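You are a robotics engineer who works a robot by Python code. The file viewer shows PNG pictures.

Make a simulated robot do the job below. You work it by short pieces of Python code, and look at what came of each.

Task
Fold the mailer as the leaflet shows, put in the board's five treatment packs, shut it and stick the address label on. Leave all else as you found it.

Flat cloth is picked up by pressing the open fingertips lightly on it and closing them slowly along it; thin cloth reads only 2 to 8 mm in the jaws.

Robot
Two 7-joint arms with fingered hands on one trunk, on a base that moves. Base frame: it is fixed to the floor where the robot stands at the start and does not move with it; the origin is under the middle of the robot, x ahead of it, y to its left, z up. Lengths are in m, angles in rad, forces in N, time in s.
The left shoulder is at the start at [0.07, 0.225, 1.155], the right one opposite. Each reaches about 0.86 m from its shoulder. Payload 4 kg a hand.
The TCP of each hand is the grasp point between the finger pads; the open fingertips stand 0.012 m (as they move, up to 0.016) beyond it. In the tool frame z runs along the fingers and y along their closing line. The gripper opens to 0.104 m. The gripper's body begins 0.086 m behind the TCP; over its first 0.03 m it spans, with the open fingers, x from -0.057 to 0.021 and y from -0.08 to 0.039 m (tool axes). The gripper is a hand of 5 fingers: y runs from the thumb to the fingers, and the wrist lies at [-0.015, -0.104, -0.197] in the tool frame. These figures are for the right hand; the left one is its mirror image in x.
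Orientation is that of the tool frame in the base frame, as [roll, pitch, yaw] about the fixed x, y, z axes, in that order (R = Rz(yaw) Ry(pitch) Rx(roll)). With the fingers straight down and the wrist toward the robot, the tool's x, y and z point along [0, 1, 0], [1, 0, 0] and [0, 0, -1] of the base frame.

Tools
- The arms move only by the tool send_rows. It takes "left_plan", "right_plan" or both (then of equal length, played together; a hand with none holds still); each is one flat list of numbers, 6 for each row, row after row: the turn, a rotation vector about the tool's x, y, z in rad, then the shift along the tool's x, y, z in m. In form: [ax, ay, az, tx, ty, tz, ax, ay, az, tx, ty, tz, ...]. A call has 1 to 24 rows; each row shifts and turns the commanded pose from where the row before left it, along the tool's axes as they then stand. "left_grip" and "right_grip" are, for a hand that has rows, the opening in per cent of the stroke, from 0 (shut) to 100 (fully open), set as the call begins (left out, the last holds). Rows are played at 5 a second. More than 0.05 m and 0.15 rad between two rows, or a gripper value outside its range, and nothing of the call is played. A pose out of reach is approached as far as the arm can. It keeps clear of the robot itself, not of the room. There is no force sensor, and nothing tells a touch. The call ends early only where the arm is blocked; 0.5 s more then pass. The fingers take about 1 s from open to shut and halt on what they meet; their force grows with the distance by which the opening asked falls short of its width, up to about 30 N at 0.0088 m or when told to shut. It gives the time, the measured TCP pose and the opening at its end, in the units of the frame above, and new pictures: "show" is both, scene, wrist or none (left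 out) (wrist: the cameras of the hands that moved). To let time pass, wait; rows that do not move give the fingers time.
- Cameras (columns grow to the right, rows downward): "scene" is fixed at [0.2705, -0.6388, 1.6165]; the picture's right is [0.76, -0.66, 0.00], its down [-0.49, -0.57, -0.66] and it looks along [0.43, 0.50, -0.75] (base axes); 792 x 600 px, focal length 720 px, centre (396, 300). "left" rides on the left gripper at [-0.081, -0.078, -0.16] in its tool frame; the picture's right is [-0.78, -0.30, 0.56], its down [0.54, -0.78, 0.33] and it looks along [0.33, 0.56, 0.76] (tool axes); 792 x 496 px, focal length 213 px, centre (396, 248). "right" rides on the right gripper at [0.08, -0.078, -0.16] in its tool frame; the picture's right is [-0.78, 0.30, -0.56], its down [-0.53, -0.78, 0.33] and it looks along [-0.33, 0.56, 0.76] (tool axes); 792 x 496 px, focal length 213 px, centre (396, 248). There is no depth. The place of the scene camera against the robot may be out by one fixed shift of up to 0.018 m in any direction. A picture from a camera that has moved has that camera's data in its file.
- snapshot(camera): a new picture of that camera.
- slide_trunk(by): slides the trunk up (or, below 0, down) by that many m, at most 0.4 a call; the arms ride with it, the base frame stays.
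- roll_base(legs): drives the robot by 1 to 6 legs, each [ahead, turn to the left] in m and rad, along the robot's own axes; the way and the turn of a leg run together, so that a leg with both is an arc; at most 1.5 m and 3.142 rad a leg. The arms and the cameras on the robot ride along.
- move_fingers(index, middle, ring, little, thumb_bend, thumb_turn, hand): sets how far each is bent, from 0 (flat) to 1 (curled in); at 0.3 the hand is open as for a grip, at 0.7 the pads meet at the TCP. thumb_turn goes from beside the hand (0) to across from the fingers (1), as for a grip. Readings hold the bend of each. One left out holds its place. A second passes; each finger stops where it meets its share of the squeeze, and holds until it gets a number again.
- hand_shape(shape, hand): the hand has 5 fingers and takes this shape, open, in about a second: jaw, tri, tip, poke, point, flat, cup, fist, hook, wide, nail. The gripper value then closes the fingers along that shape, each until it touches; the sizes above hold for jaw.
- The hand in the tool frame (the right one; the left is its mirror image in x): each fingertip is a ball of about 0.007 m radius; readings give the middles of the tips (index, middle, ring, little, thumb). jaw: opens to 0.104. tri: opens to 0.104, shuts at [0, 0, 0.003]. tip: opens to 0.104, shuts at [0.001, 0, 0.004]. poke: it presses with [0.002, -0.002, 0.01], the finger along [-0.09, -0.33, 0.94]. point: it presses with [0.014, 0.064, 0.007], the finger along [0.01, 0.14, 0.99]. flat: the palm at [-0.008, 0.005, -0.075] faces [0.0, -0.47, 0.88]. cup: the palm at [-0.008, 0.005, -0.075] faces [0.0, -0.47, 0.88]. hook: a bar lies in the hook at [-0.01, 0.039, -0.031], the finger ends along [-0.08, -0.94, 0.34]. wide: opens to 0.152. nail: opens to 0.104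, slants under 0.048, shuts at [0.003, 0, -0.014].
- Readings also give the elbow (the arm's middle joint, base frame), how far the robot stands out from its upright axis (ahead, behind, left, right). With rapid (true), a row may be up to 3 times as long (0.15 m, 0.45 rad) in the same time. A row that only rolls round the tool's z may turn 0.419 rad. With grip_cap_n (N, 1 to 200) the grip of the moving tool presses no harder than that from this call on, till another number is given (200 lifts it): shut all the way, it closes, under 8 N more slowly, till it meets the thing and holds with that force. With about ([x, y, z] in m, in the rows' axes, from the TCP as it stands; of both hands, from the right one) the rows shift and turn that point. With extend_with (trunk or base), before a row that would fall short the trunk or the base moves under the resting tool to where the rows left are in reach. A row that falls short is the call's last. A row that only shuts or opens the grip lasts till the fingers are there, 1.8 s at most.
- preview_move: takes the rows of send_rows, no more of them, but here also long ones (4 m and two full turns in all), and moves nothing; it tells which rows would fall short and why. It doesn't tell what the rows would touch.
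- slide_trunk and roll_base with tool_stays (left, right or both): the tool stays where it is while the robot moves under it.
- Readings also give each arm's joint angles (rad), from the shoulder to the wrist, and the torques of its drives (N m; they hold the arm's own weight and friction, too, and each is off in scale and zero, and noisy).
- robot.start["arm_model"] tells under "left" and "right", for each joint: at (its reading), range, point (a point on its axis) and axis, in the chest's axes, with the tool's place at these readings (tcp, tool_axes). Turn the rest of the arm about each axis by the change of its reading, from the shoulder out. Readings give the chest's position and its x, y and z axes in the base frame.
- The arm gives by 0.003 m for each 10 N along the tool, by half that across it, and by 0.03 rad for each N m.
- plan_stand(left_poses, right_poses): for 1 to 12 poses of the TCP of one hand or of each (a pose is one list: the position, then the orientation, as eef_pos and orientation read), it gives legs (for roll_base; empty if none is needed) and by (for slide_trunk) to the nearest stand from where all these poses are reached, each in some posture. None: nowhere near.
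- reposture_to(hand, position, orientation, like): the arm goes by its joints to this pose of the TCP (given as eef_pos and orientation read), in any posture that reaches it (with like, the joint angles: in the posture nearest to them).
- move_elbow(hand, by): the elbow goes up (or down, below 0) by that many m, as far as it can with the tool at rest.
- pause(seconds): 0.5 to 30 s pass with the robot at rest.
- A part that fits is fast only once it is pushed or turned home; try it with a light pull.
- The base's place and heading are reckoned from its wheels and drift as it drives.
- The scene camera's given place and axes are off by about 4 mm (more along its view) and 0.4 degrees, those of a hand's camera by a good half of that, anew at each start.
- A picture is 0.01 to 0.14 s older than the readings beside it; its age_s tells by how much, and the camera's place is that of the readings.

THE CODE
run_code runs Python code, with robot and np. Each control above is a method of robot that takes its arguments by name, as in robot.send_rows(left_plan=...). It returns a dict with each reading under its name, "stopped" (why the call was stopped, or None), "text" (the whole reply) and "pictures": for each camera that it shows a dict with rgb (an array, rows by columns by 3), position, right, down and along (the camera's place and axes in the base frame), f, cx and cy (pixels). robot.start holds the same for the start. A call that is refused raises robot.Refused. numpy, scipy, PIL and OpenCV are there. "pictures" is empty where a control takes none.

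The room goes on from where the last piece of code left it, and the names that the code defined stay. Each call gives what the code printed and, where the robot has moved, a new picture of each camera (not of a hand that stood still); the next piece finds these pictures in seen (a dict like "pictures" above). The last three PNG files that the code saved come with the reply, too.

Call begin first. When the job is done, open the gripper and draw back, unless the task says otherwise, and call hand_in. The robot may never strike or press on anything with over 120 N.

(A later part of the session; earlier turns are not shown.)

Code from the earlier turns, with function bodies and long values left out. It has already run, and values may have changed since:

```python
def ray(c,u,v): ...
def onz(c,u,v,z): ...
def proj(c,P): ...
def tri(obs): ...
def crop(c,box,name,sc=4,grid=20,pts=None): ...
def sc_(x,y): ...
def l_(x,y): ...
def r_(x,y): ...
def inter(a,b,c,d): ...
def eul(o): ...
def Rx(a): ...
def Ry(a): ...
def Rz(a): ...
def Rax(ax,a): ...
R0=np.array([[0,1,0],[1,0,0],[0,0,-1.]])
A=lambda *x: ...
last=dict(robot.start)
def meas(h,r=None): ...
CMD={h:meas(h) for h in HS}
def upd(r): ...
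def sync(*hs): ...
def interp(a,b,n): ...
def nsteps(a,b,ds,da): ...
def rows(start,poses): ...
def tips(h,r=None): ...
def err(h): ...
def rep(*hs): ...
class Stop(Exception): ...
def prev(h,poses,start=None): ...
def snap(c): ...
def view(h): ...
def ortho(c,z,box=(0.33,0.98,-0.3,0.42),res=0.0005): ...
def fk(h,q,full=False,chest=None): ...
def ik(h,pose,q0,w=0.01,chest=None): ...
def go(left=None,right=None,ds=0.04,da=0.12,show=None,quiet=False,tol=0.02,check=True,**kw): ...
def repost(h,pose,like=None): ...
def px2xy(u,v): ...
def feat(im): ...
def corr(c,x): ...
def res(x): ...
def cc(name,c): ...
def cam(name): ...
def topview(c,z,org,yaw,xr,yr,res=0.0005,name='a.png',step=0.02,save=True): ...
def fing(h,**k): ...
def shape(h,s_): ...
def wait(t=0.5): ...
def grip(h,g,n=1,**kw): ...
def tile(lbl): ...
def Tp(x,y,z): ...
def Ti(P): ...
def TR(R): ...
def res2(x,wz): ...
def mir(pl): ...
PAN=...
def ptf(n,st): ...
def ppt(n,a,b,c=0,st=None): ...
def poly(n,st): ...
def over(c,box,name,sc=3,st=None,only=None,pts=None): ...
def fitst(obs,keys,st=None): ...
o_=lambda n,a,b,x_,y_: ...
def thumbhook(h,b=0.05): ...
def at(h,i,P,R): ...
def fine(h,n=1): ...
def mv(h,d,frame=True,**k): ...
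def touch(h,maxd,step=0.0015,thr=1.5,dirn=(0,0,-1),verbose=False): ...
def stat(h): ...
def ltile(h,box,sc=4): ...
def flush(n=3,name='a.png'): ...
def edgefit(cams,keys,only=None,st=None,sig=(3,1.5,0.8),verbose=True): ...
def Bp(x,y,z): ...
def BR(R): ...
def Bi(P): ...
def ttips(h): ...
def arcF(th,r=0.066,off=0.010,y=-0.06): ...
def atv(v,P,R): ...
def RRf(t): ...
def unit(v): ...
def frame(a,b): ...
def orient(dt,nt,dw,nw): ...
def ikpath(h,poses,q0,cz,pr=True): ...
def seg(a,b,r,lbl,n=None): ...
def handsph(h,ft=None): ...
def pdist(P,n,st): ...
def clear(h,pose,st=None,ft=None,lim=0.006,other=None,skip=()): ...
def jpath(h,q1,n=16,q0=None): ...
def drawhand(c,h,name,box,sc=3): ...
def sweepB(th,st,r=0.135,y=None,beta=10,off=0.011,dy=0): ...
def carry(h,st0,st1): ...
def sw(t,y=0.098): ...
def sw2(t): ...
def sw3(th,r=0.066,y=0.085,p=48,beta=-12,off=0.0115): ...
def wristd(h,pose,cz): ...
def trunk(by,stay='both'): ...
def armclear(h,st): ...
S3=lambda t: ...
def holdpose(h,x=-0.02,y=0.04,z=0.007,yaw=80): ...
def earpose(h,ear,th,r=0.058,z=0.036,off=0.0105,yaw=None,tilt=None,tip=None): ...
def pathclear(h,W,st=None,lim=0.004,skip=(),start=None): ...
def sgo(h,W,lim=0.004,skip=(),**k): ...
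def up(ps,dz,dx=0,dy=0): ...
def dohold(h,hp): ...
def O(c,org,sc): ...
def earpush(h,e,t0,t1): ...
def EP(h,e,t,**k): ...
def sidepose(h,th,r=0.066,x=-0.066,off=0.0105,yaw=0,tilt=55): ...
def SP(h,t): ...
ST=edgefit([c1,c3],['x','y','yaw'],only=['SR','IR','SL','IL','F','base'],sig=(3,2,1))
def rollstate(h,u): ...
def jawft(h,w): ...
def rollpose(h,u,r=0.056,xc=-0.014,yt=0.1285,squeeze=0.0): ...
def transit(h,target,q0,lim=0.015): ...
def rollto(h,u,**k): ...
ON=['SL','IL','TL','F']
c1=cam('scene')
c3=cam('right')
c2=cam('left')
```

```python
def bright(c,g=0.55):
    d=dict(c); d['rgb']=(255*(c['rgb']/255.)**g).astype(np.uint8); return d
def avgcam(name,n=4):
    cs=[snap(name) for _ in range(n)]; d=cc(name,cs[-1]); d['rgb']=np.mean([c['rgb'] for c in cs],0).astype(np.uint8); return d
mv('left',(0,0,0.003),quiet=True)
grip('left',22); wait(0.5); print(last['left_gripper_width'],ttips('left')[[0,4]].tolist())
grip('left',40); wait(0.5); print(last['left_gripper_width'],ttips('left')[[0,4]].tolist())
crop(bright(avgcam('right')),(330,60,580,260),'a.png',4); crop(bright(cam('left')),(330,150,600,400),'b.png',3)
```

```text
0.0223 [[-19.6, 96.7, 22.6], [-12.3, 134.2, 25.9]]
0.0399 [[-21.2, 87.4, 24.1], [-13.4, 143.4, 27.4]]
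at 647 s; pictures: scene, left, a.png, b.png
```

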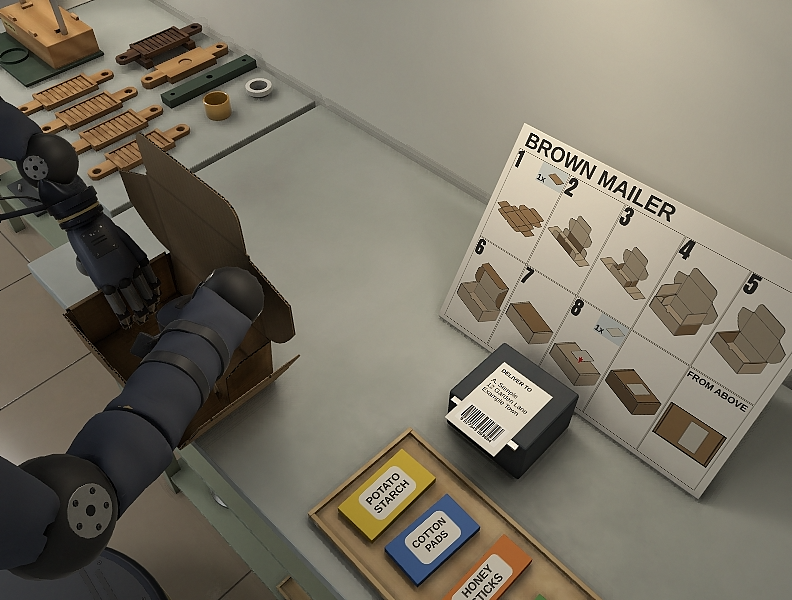

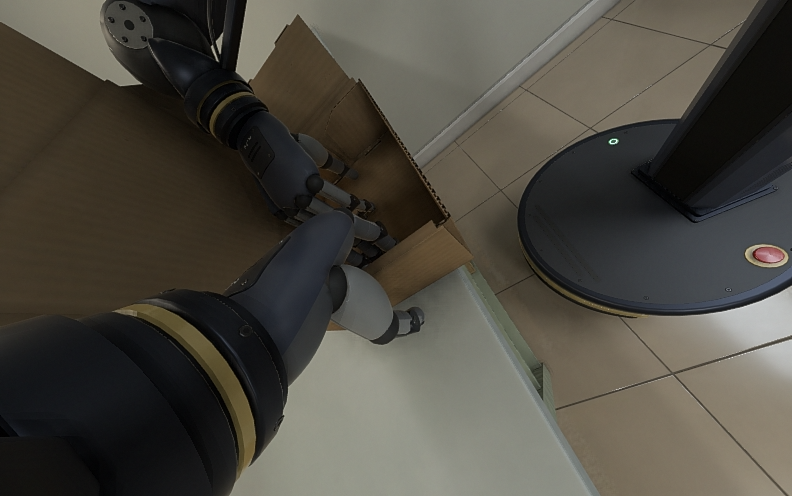

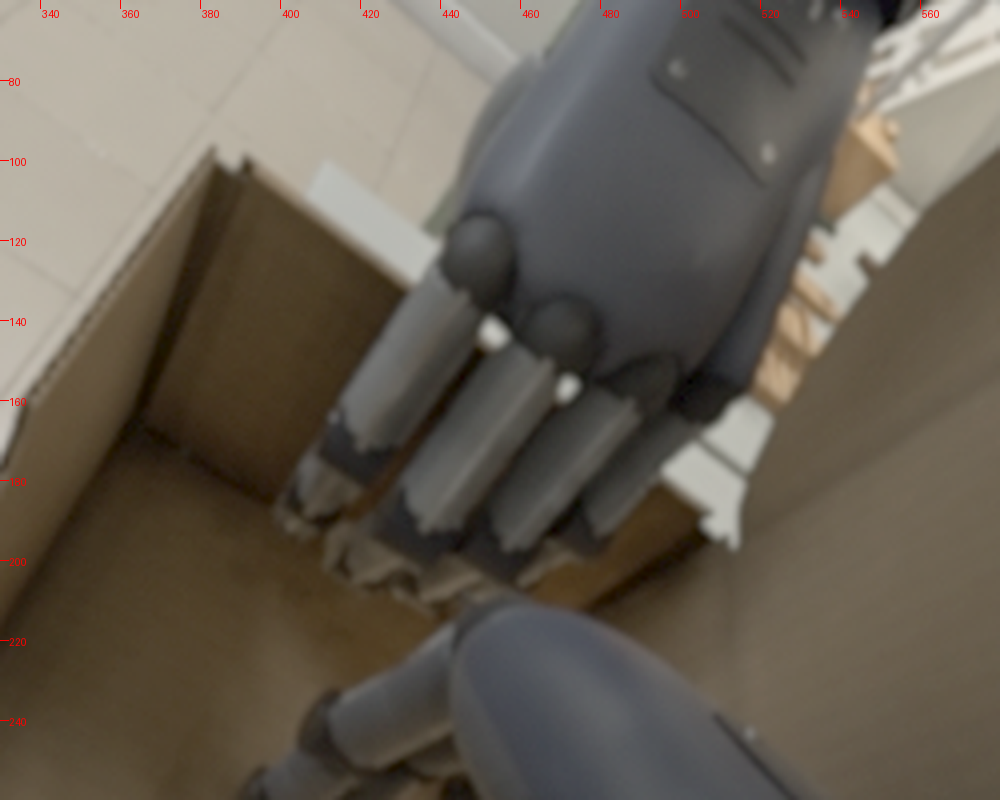

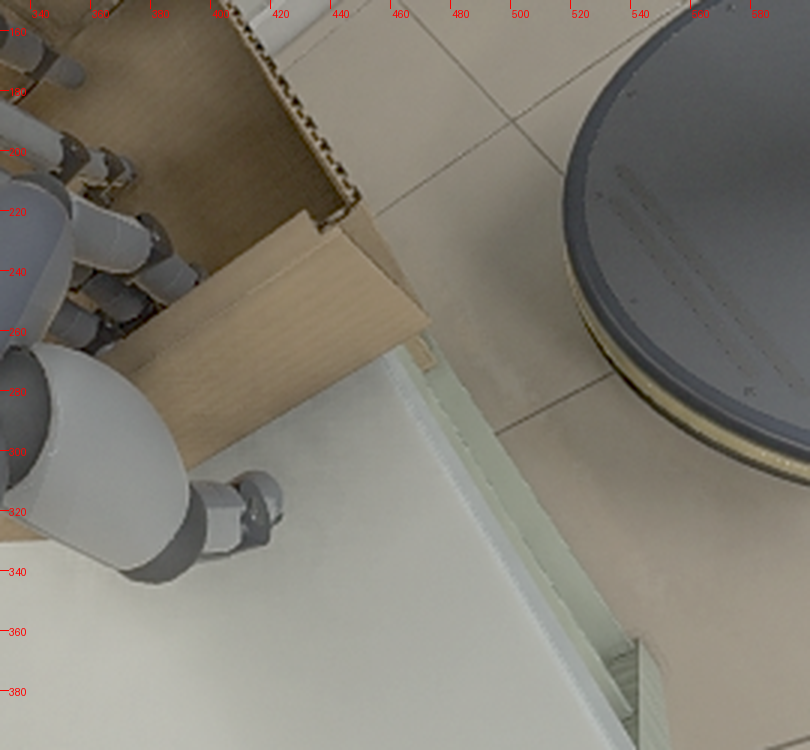

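```python
ST.update(SL=90,TL=90,IL=90,eFL=90,eBL=90)
go(left=up(CMD['left'],0.10),quiet=True,ds=0.02); go(left=(Bp(-0.07,0.2,0.17),BR(Rz(-70)@R0)),quiet=True); grip('left',100)
mv('right',(0,0,0.012),quiet=True); go(right=(Bp(-0.03,-0.025,0.03),BR(Rz(88)@R0)),quiet=True,ds=0.015); mv('right',(-0.01,0,0.14),quiet=True)
go(right=[(Bp(-0.05,-0.2,0.2),BR(Rz(80)@R0)),(Bp(-0.04,-0.30,0.15),BR(Rz(80)@R0))],quiet=True); grip('right',100)
c1=cam('scene');c2=cam('left');c3=cam('right')
ST.update(lid=5,yaw=-0.5,y=-0.032); ST=edgefit([c1,c2],['x','y','yaw'],only=['SR','IR','SL','F','base','B'],sig=(2,1))
ST=edgefit([c1,c2],['B','lid','dR','dL'],only=['B','lid','tuck','dR','dL'],sig=(1.5,0.8))
over(bright(c1,0.7),(20,110,330,500),'a.png',3); over(bright(c2,0.7),(200,0,650,400),'b.png',2)
```

```text
{'x': -0.1053, 'y': -0.0311, 'yaw': -0.9}
{'B': 75.7, 'lid': 16.8, 'dR': 14.7, 'dL': 8.6}
at 665 s; pictures: scene, right, left, a.png, b.png
```

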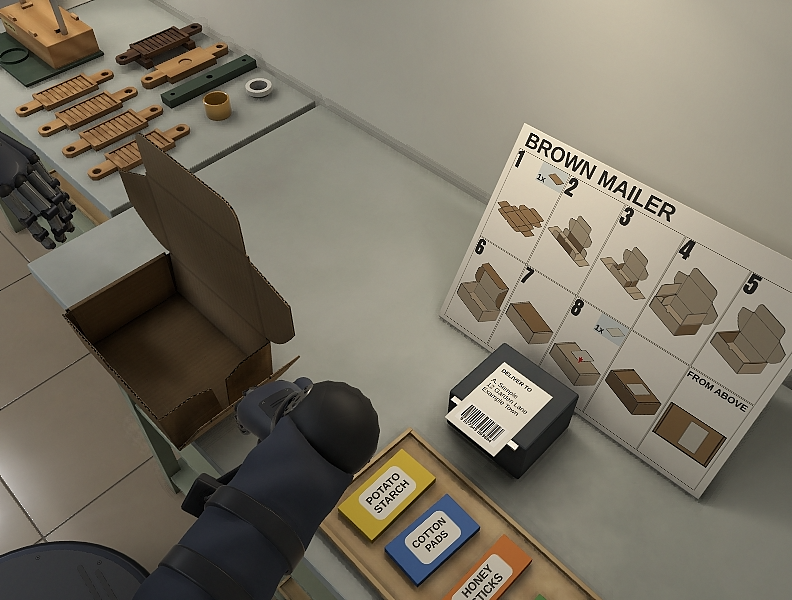

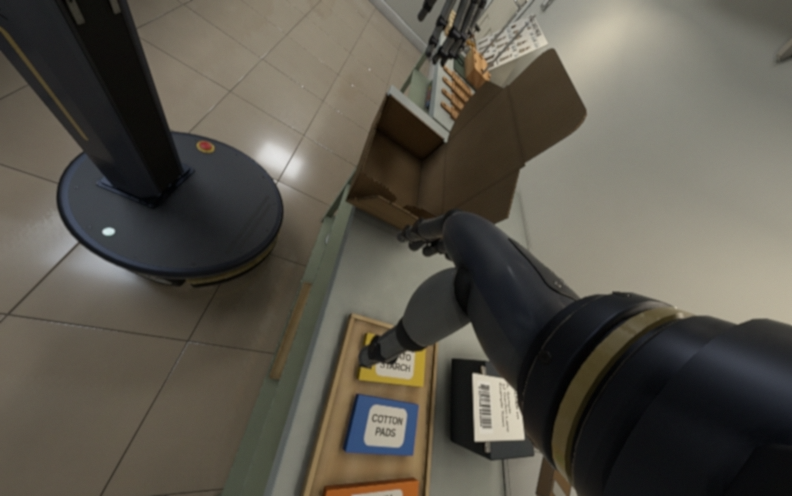

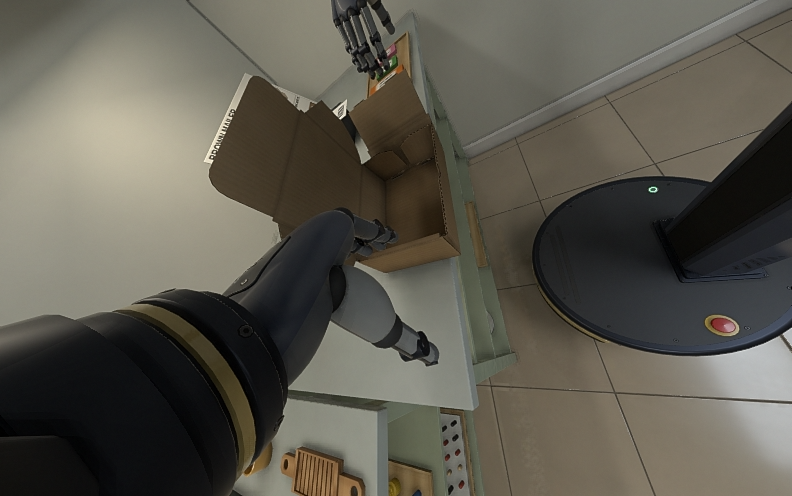

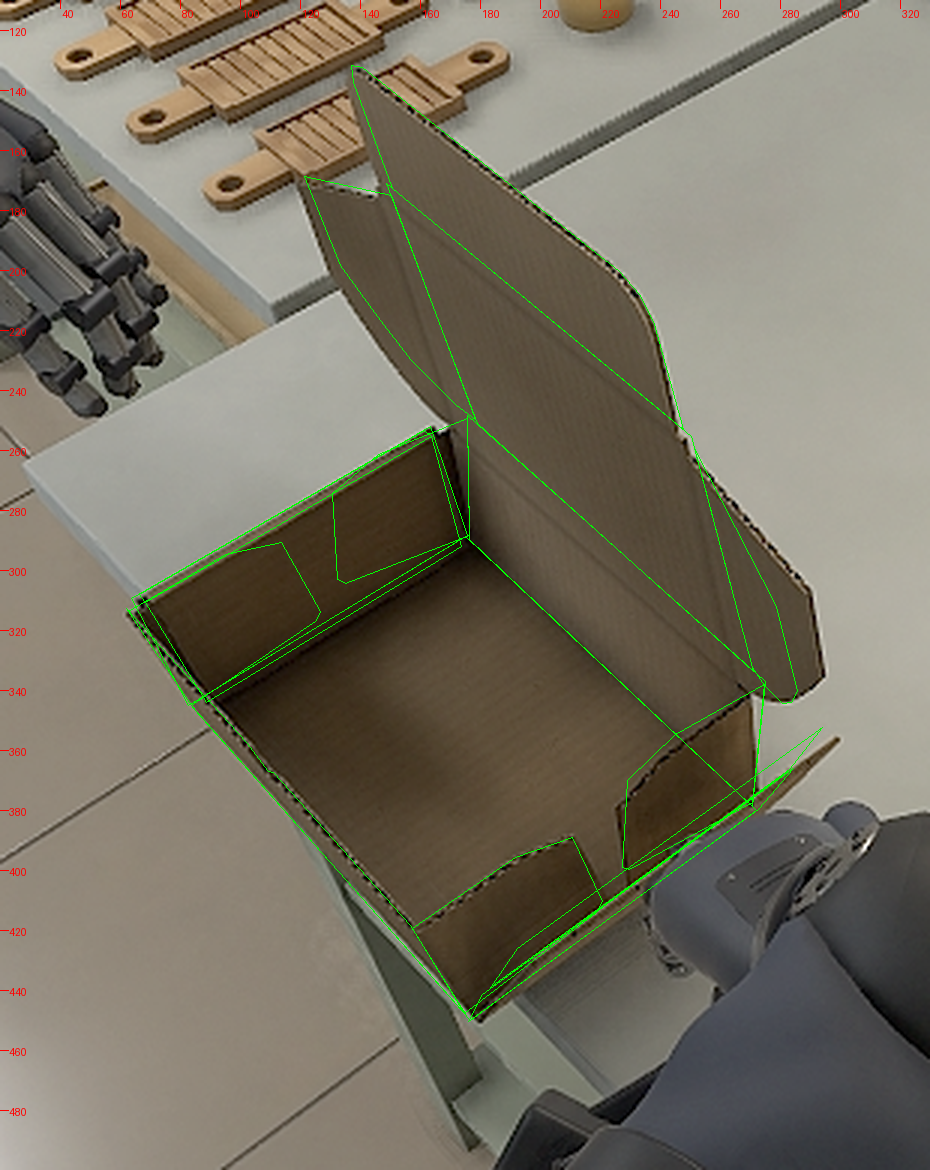

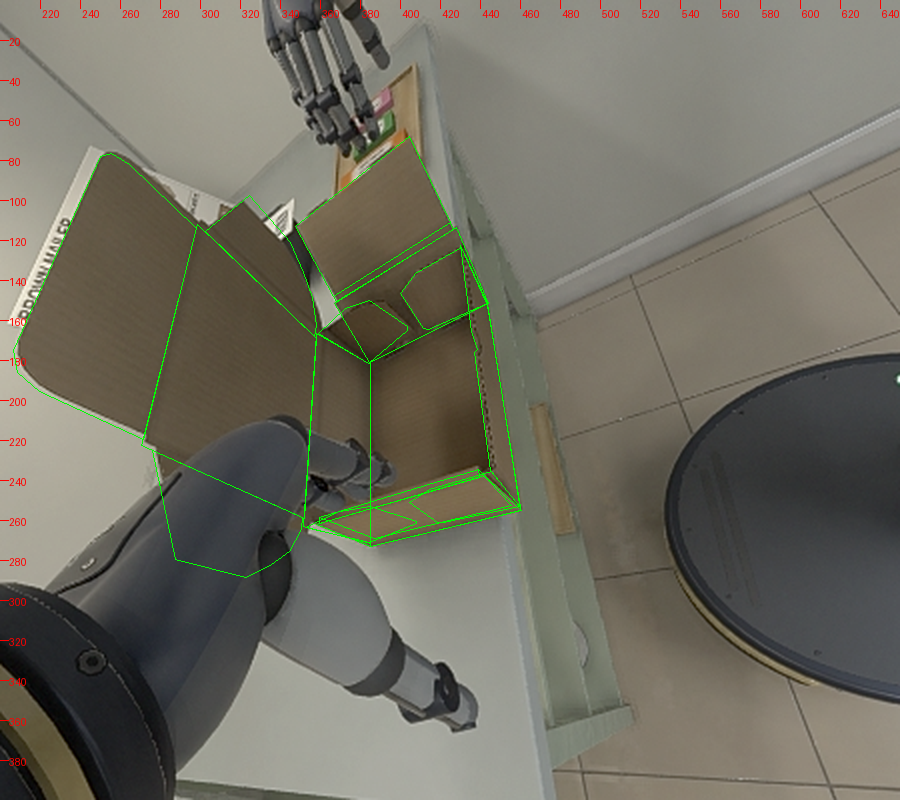

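```python
a_=O(c1,(20,110),3);b_=O(c2,(200,0),2)
ST.update(B=86,lid=4,dR=-5,dL=7)
ST=fitst([a_('B',154,-115,751,697),a_('lid',304,107,377,190),a_('lid',304,-107,684,440),a_('dR',274,-176,812,590),a_('dR',220,-176,824,678),a_('dL',274,176,299,176),a_('IR',70.5,-278,839,739),a_('base',-77.5,-118,478,1019),a_('F',-154.5,-115,413,929),a_('F',-154.5,115,128,611),
 b_('IR',-70.5,-278,409,138),b_('IR',70.5,-278,297,226),b_('SL',-77.5,120,519,506),b_('dR',274,-176,244,201),b_('lid',304,107,146,443)],['x','y','yaw','B','lid','dR','dL','SR','F'])
fing('left',index=0.66,middle=0.66,ring=0.66,little=0.66); wait(1)
hp=(Bp(-0.015,0.027,0.0065),BR(Rz(-88)@R0)); print(clear('left',hp,lim=0.01,skip=('base',)))
dohold('left',hp)
T0=up(rollpose('right',-10)[0],0.04,0,-0.03)
print(prev('right',[T0]+[rollpose('right',u)[0] for u in (-8,28,60,90,120,150,180)]))
for u in (-10,90,120,150): 
    ps,w=rollpose('right',u); print(u,Ti(ps[0]+ps[1]@A(0,-0.06,0.009)),clear('right',ps,rollstate('right',u),ft=jawft('right',w),lim=-0.002,other=(meas('left'),)))
```

```text
{'x': -0.1035, 'y': -0.0333, 'yaw': -0.7, 'B': 84.4, 'lid': 6.3, 'dR': -0.2, 'dL': 5.1, 'SR': 59.2, 'F': 84.5} res [-0.2 -1.3 -0.2 -1.1 -0.2  0.4 -1.1 -0.2  0.2 -0.2  0.1  0.1  0.2  0.  -0.6  1.   0.4 -0.  -0.2  0.4 -0.2 -0.5 -0.5 -0.1 -0.1  0.8 -2.5 -1.4 -1.4 -1.9]
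{'index/table': 6, 'index_tip/table': -2, 'middle/table': 4, 'middle_tip/table': -1, 'ring/table': 9, 'ring_tip/table': 3, 'thumb/table': 7, 'thumb_tip/table': 0}
left tips [[-19.8, 13.9, 11.7], [-15.2, 82.1, 11.1]] err [ 1.  -3.7  7.7] [-0.9 -0.1 -0.1] tq [10.4, 4.1, 1.96, -0.81, -0.93, -0.11, -0.36]
every row is in reach
right fingertips at the last pose, as now bent (base frame): [[0.427, -0.054, 0.822], [0.444, -0.052, 0.82], [0.461, -0.049, 0.824], [0.476, -0.05, 0.843], [0.442, -0.17, 0.83]]
-10 [-0.1214 -0.3493  0.0419] {'middle/IR': -6, 'ring/IR': -4, 'little_tip/IR': -4}
90 [-0.1195 -0.1963  0.0596] {}
120 [-0.1194 -0.1885  0.0504] {'middle/other middle': 15}
150 [-0.1195 -0.1957  0.0357] {'middle/other middle': 12}
at 675 s; pictures: scene, left
```

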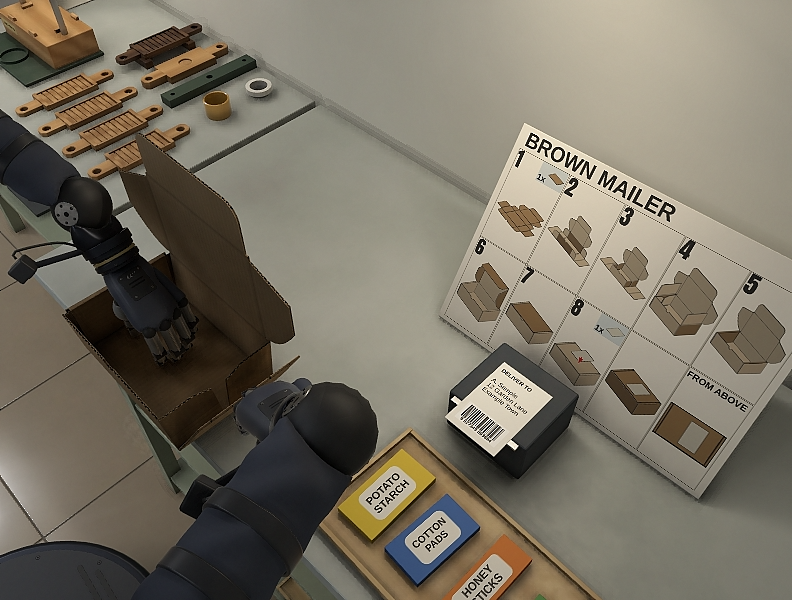

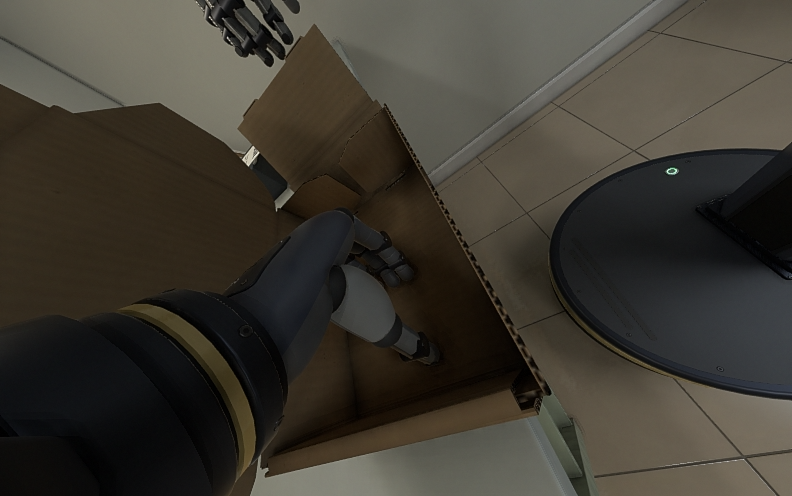

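```python
sgo('right',T0,lim=0.005); fine('right')
go(right=[rollpose('right',u)[0] for u in list(range(-10,61,5))],quiet=True); stat('right')
ON=['SR','IR','TR','F']
c2=cam('left'); over(bright(c2,0.7),(200,0,480,280),'a.png',3,st=rollstate('right',60),only=ON)
for u in (75,90):
    ps,w=rollpose('right',u); go(right=[rollpose('right',u-8)[0],ps],right_grip=w/0.104*100,quiet=True,ds=0.006)
for u in (100,110,120,130,140,150): rollto('right',u)
c2=cam('left'); over(bright(c2,0.7),(200,0,480,280),'b.png',3,st=rollstate('right',150),only=ON)
```

```text
right tips [[-20.4, -72.9, 121.2], [-13.9, -183.8, 80.4]] err [0.1 1.7 0.3] [ 0.4 -0.1  0.1] tq [9.93, 3.92, 2.64, 4.31, 0.98, -0.16, -0.07]
100 w 0.075 0.0717 right tips [[-19.4, -55.6, 83.2], [-12.3, -143.7, 68.1]] err [0.7 1.4 1.1] [-0.1 -0.1  0. ] tq [10.71, 3.26, 2.71, 3.73, 0.6, 0.08, -0.15]
110 w 0.066 0.0659 right tips [[-17.9, -54.9, 73.7], [-12.9, -137.4, 63.5]] err [1.6 1.9 1.4] [-0.  -0.3 -0. ] tq [10.11, 2.13, 2.35, 3.37, 0.52, 0.05, -0.14]
120 w 0.057 0.0545 right tips [[-18.8, -58.7, 62.5], [-12.8, -126.0, 58.6]] err [1.2 3.5 0.6] [0.1 0.2 0. ] tq [11.12, 2.41, 2.54, 3.24, 0.14, 0.11, -0.13]
130 w 0.0502 0.0507 right tips [[-20.2, -61.5, 54.1], [-14.5, -126.0, 54.5]] err [0.1 3.1 1.7] [ 0.2 -0.2  0. ] tq [10.93, 2.4, 1.87, 2.79, 0.11, -0.17, -0.04]
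140 w 0.0449 0.0458 right tips [[-19.8, -67.8, 44.0], [-13.8, -125.9, 45.4]] err [0.1 2.5 0.2] [-0.1 -0.2 -0. ] tq [10.27, 3.12, 2.12, 3.12, 0.03, -0.11, -0.12]
150 w 0.0382 0.0383 right tips [[-20.3, -73.9, 36.2], [-14.0, -124.2, 39.6]] err [-0.4  3.1  0.4] [-0.1 -0.2 -0.1] tq [11.21, 2.25, 2.44, 3.28, 0.09, -0.02, -0.08]
at 695 s; pictures: scene, right, a.png, b.png
```

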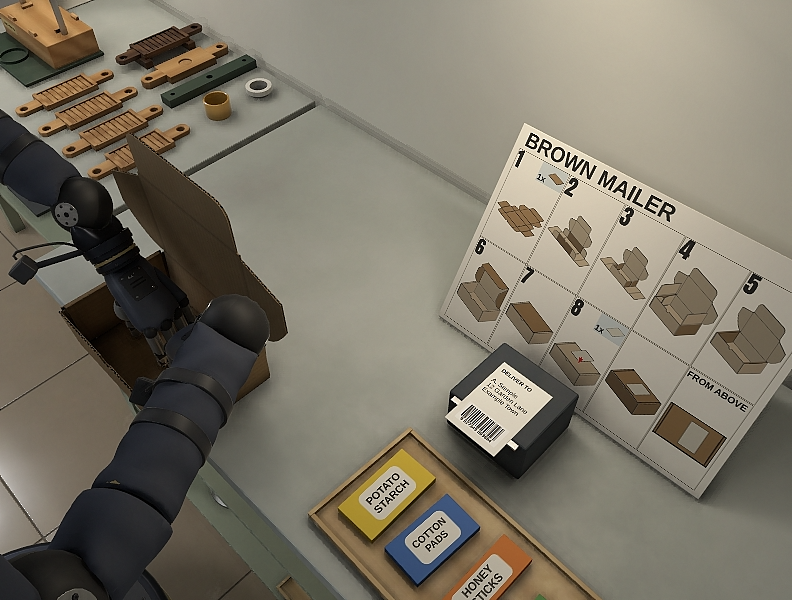

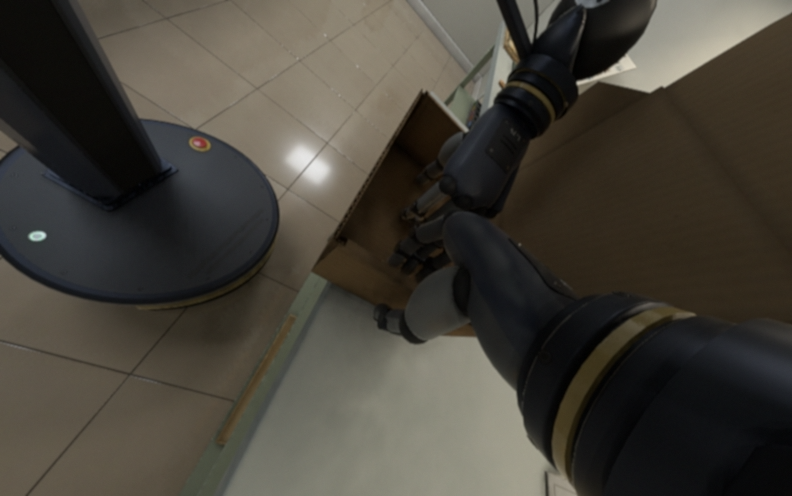

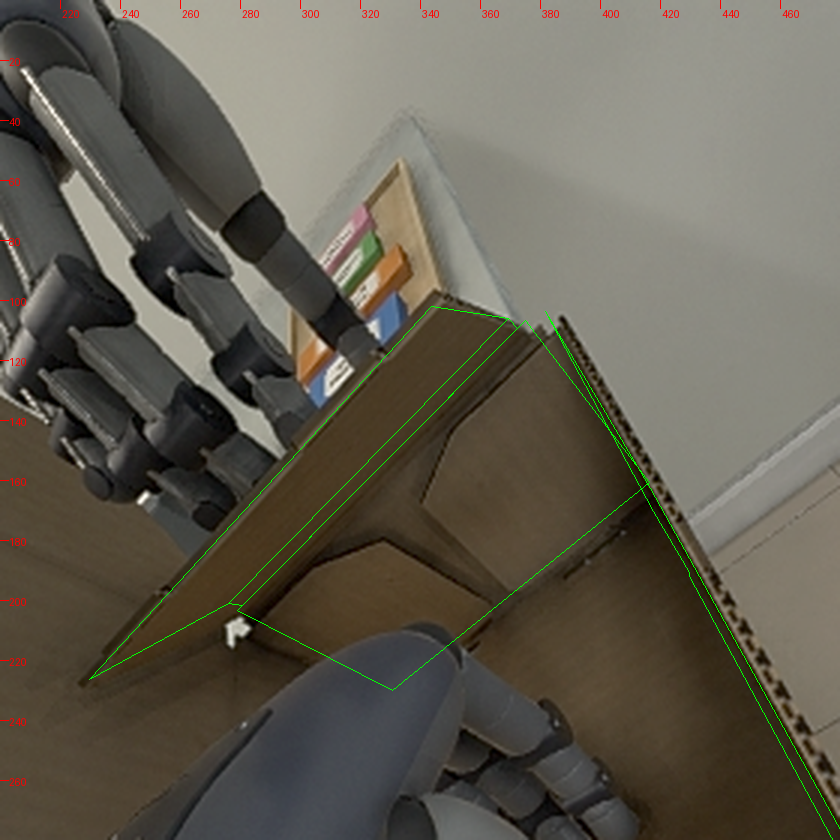

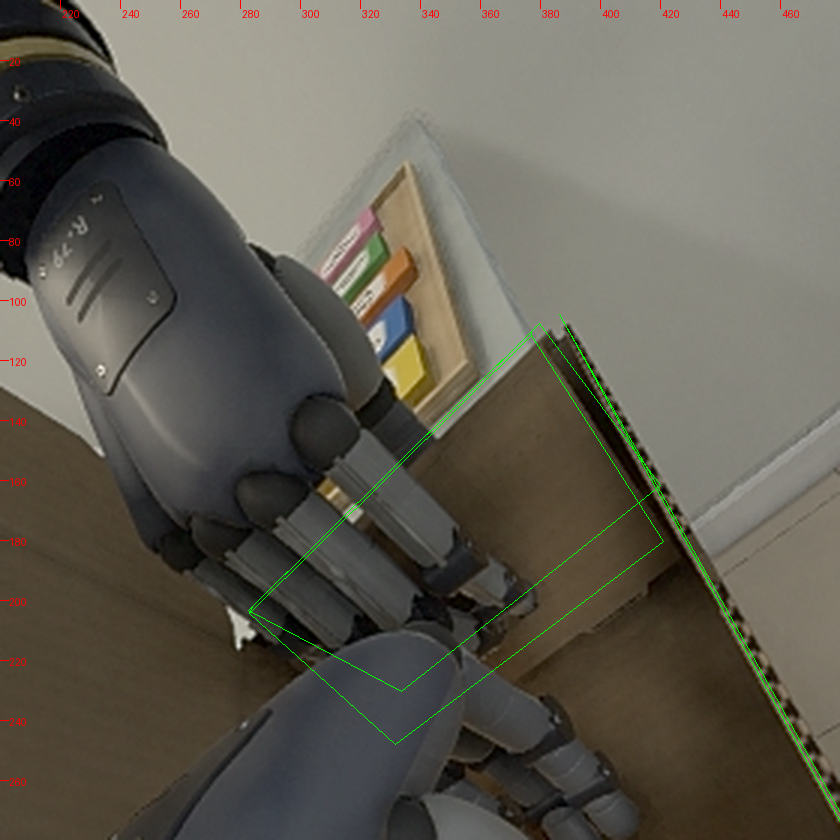

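```python
ST['y']+=0.001
for u in (158,165,172,180): rollto('right',u)
wait(0.5); print(last['right_gripper_width'],ttips('right').tolist()); stat('left')
crop(bright(cam('left')),(240,60,480,280),'a.png',3)
mv('right',(0,0,0.003),quiet=True)
grip('right',22); wait(0.5); grip('right',40); wait(0.5); print(last['right_gripper_width'],ttips('right')[[0,4]].tolist())
crop(bright(cam('left')),(240,60,480,280),'b.png',4)
```

```text
158 w 0.032 0.0341 right tips [[-20.1, -79.4, 31.9], [-14.7, -122.0, 36.9]] err [0.4 2.4 1.4] [ 0.  -0.2  0.1] tq [10.46, 3.2, 2.53, 2.87, -0.02, -0.11, -0.08]
165 w 0.026 0.0274 right tips [[-18.7, -80.4, 30.1], [-14.0, -117.7, 34.4]] err [1.2 6.2 3. ] [ 0.2 -0.2  0. ] tq [9.77, 4.94, 2.61, 1.34, -0.89, -0.39, -0.2]
172 w 0.0196 0.0275 right tips [[-19.8, -82.7, 30.4], [-14.3, -117.9, 34.8]] err [1.  7.9 5.7] [ 0.6 -0.3  0.1] tq [8.4, 7.07, 1.9, -0.44, -1.39, -0.74, -0.2]
180 w 0.0119 0.0265 right tips [[-19.2, -82.3, 28.6], [-14.3, -117.3, 32.9]] err [ 1.1 10.9  7.4] [ 1.  -0.3  0.3] tq [7.54, 10.11, 2.26, -2.41, -2.66, -0.78, -0.27]
0.0257 [[-17.8, -82.9, 29.7], [-1.4, -82.3, 29.9], [14.1, -84.1, 33.6], [30.0, -84.5, 45.7], [-13.2, -117.2, 33.1]]
left tips [[-15.1, 8.4, 11.1], [-13.2, 82.5, 10.6]] err [ 3.3 -2.3  7.2] [-0.8 -0.6  0. ] tq [10.17, 3.72, 0.64, 0.51, -0.74, -0.32, -0.14]
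0.0424 [[-17.4, -84.6, 23.6], [-12.3, -140.7, 27.9]]
at 702 s; pictures: scene, right, left, a.png, b.png
```

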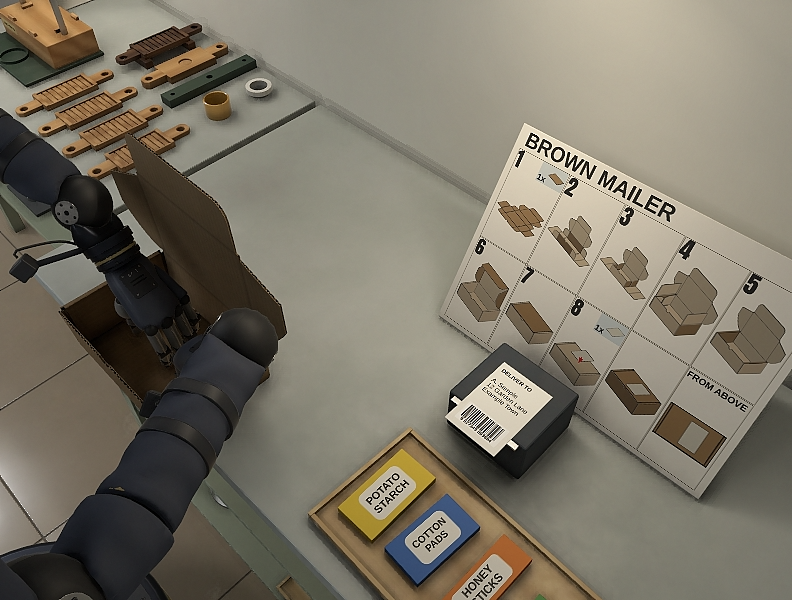

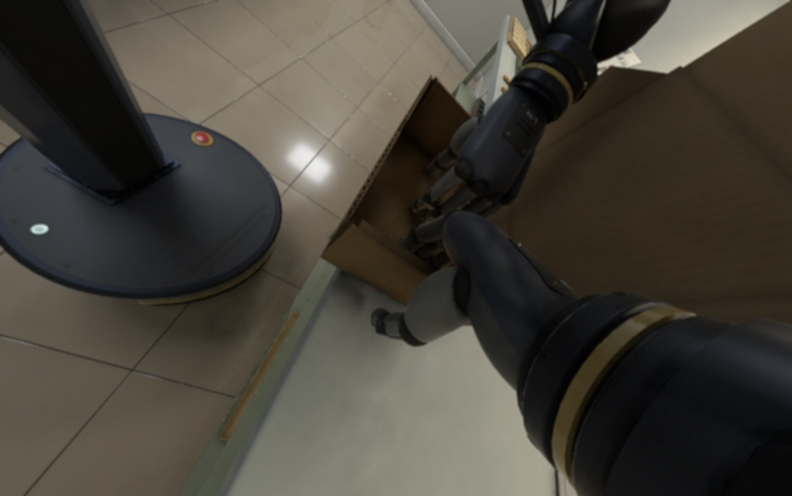

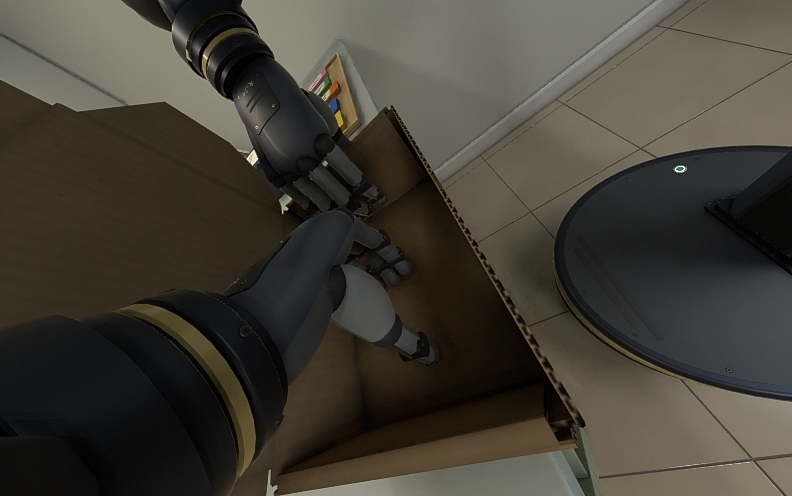

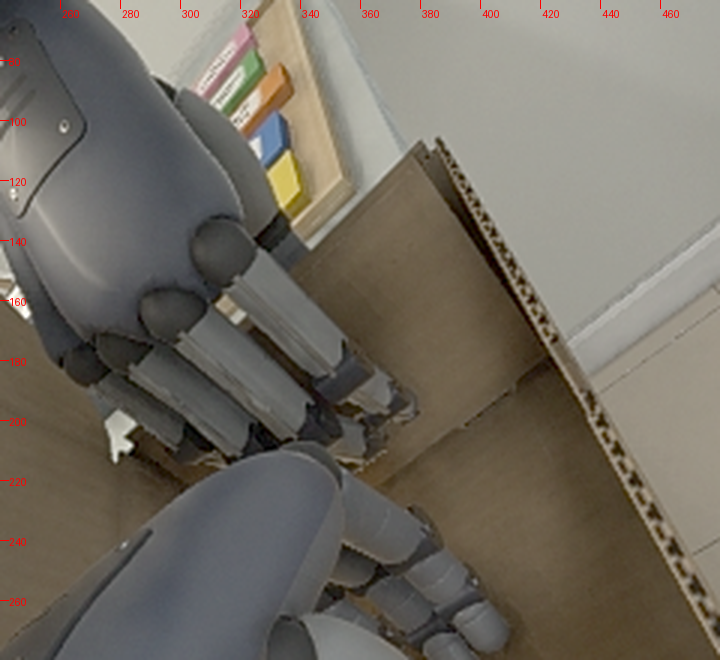

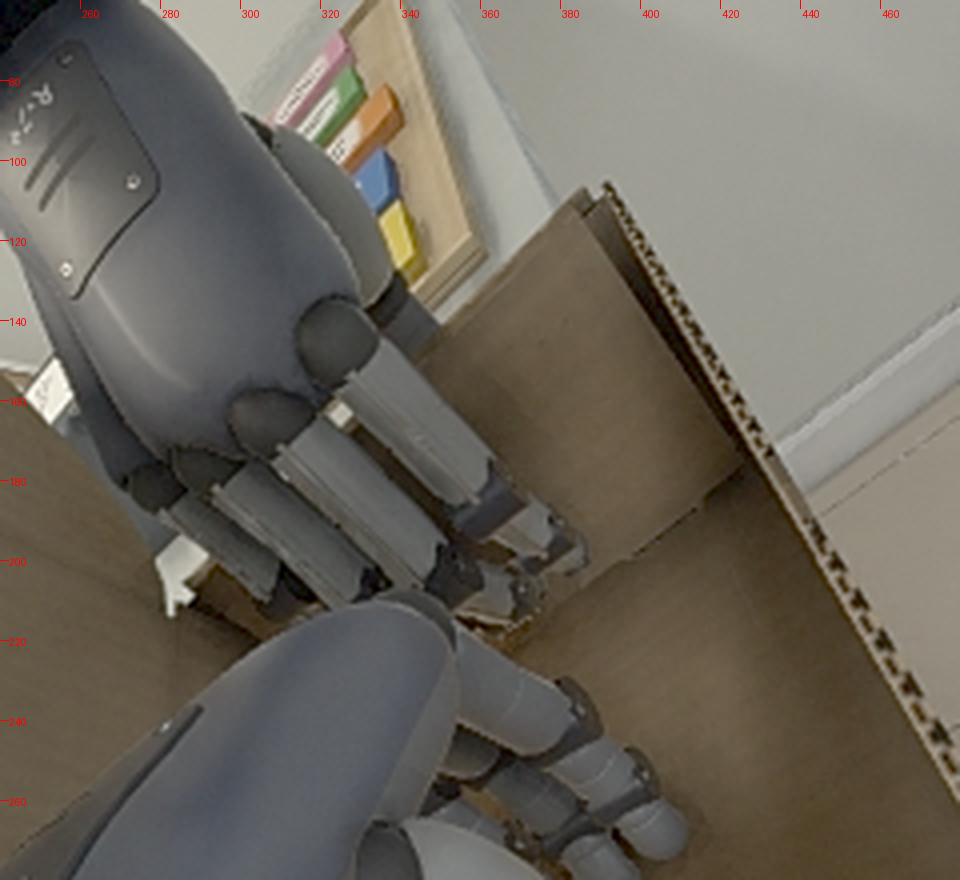

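```python
c1=cam('scene');c2=cam('left');c3=cam('right'); stat('right')
ST.update(SR=89,TR=82,IR=82)
over(bright(c1,0.7),(30,220,330,460),'a.png',4,only=['base','SL','F','SR','B'])
over(bright(c2,0.6),(240,60,620,496),'b.png',2.5,only=['base','SL','F','SR','IR','B'])
over(bright(c3,0.6),(280,40,520,340),'c.png',3,only=['base','SL','F','SR','IR','B'])
```

```text
right tips [[-17.4, -84.6, 23.6], [-12.3, -140.7, 27.9]] err [ 1.5  3.6 -0.6] [-0.2 -0.2  0.1] tq [11.97, 3.25, 3.49, 3.56, 0.13, -0.11, -0.07]
at 702 s; pictures: a.png, b.png, c.png
```

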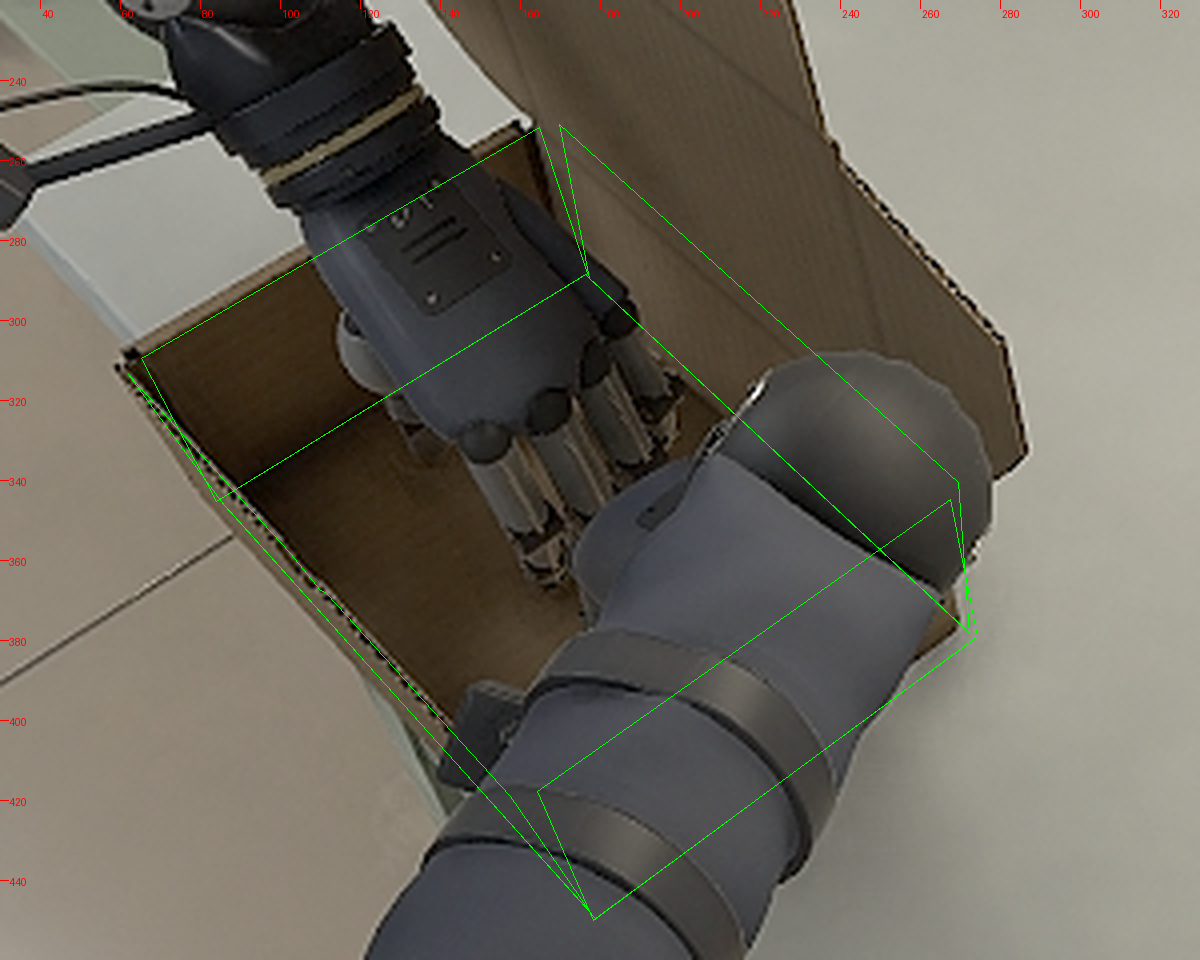

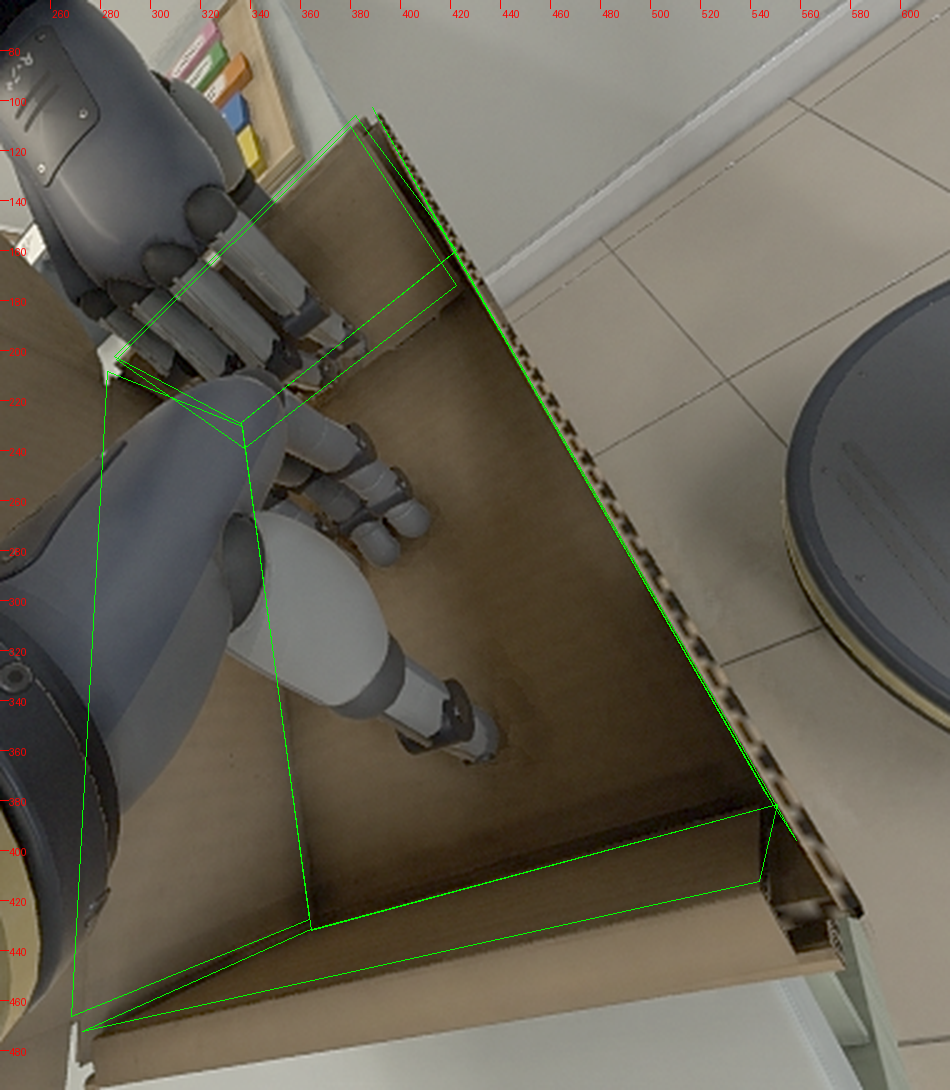

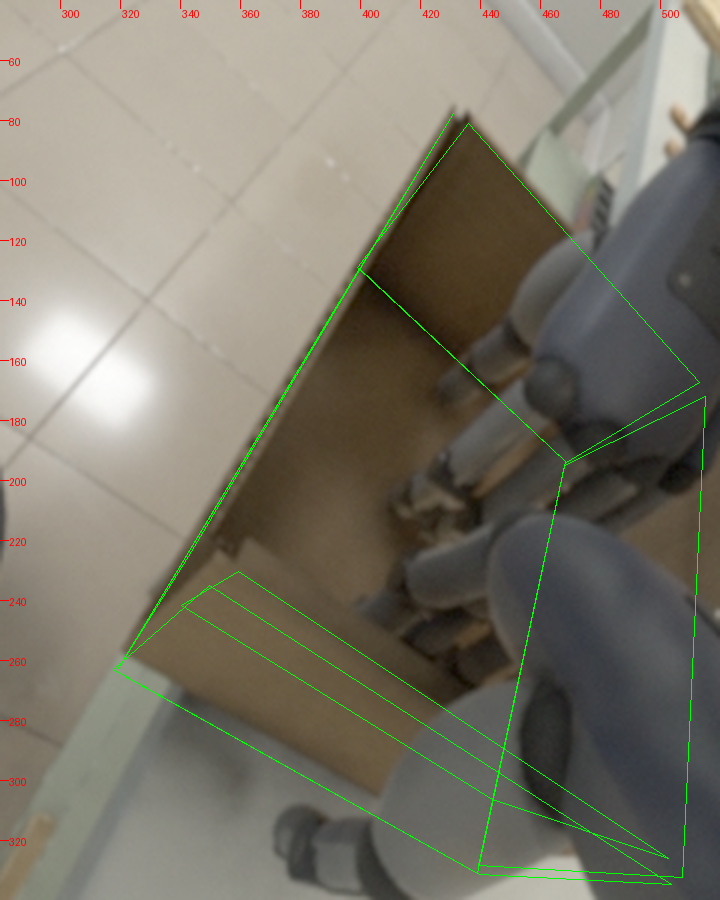

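```python
import inspect
print(ST)
for h in ('left','right'):
    stat(h); print(ttips(h))
```

```text
{'x': -0.103452992985249, 'y': -0.03227015584595218, 'yaw': -0.7147408576821896, 'z': 0, 'rx': 0, 'ry': 0, 'F': 84.45905733705204, 'B': 84.43208523660513, 'lid': 6.284753576740311, 'tuck': 0.0, 'eFL': 90, 'eBL': 90, 'dL': 5.130088713078787, 'SL': 90, 'TL': 90, 'IL': 90, 'eFR': 89, 'eBR': 89, 'dR': -0.2170231008916499, 'SR': 89, 'TR': 82, 'IR': 82}
left tips [[-13.7, 5.8, 9.9], [-10.4, 82.1, 12.3]] err [ 6.3 -2.7  9.2] [-1.1 -0.9  0.3] tq [6.5, 3.35, -2.27, 0.22, -0.53, -1.64, -0.25]
[[-13.7   5.8   9.9]
 [  3.5  11.2  11.1]
 [ 19.9  11.8  16.5]
 [ 33.1  11.5  28.5]
 [-10.4  82.1  12.3]]
right tips [[-17.4, -84.6, 23.6], [-12.3, -140.7, 27.9]] err [ 1.5  3.6 -0.6] [-0.2 -0.2  0.1] tq [11.97, 3.25, 3.49, 3.56, 0.13, -0.11, -0.07]
[[ -17.4  -84.6   23.6]
 [  -1.2  -83.    22.2]
 [  15.4  -83.2   28.2]
 [  30.7  -80.9   39.4]
 [ -12.3 -140.7   27.9]]
at 702 s; pictures: none, as the robot has not moved
```

```python
print(PAN)
ST['y']=-0.026
for n in ('scene','left','right'): snap(n)
over(cam('scene'),(200,200,560,520),'a.png',sc=3)
over(cam('left'),(0,0,792,496),'b.png',sc=2)
over(cam('right'),(0,0,792,496),'c.png',sc=2)
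```

```text
{'base': (None, None, None, [(-76.5, -118), (76.5, -118), (76.5, 118), (-76.5, 118)]), 'F': ('base', (-76.5, 0), (0, 1), [(-76.5, -115), (-154.5, -115), (-154.5, -11), (-144, 0), (-154.5, 11), (-154.5, 115), (-76.5, 115)]), 'B': ('base', (76.5, 0), (0, -1), [(76.5, -115), (154, -115), (154, 115), (76.5, 115)]), 'lid': ('B', (154, 0), (0, -1), [(154, -107), (304, -107), (304, 107), (154, 107)]), 'tuck': ('lid', (304, 0), (0, -1), [(304, -102), (360, -102), (371, -97), (376, -86), (376, 86), (371, 97), (360, 102), (304, 102)]), 'eFL': ('F', (0, 115), (1, 0), [(-79, 115), (-79, 183), (-83, 187), (-136, 187), (-149, 163), (-152, 115)]), 'eBL': ('B', (0, 115), (1, 0), [(79, 115), (79, 183), (83, 187), (136, 187), (149, 163), (152, 115)]), 'dL': ('lid', (0, 107), (1, 0), [(157, 107), (159, 120), (175, 145), (195, 161), (220, 176), (274, 176), (297, 107)]), 'SL': ('base', (0, 118), (1, 0), [(-77.5, 118), (77.5, 118), (77.5, 196), (-77.5, 196)]), 'TL': ('SL', (0, 196), (1, 0), [(-74, 196), (74, 196), (74, 202), (-74, 202)]), 'IL': ('TL', (0, 202), (1, 0), [(-74, 202), (74, 202), (70.5, 278), (-70.5, 278)]), 'eFR': ('F', (0, -115), (-1, 0), [(-79, -115), (-79, -183), (-83, -187), (-136, -187), (-149, -163), (-152, -115)]), 'eBR': ('B', (0, -115), (-1, 0), [(79, -115), (79, -183), (83, -187), (136, -187), (149, -163), (152, -115)]), 'dR': ('lid', (0, -107), (-1, 0), [(157, -107), (159, -120), (175, -145), (195, -161), (220, -176), (274, -176), (297, -107)]), 'SR': ('base', (0, -118), (-1, 0), [(-77.5, -118), (77.5, -118), (77.5, -196), (-77.5, -196)]), 'TR': ('SR', (0, -196), (-1, 0), [(-74, -196), (74, -196), (74, -202), (-74, -202)]), 'IR': ('TR', (0, -202), (-1, 0), [(-74, -202), (74, -202), (70.5, -278), (-70.5, -278)])}
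at 702 s; pictures: a.png, b.png, c.png
```

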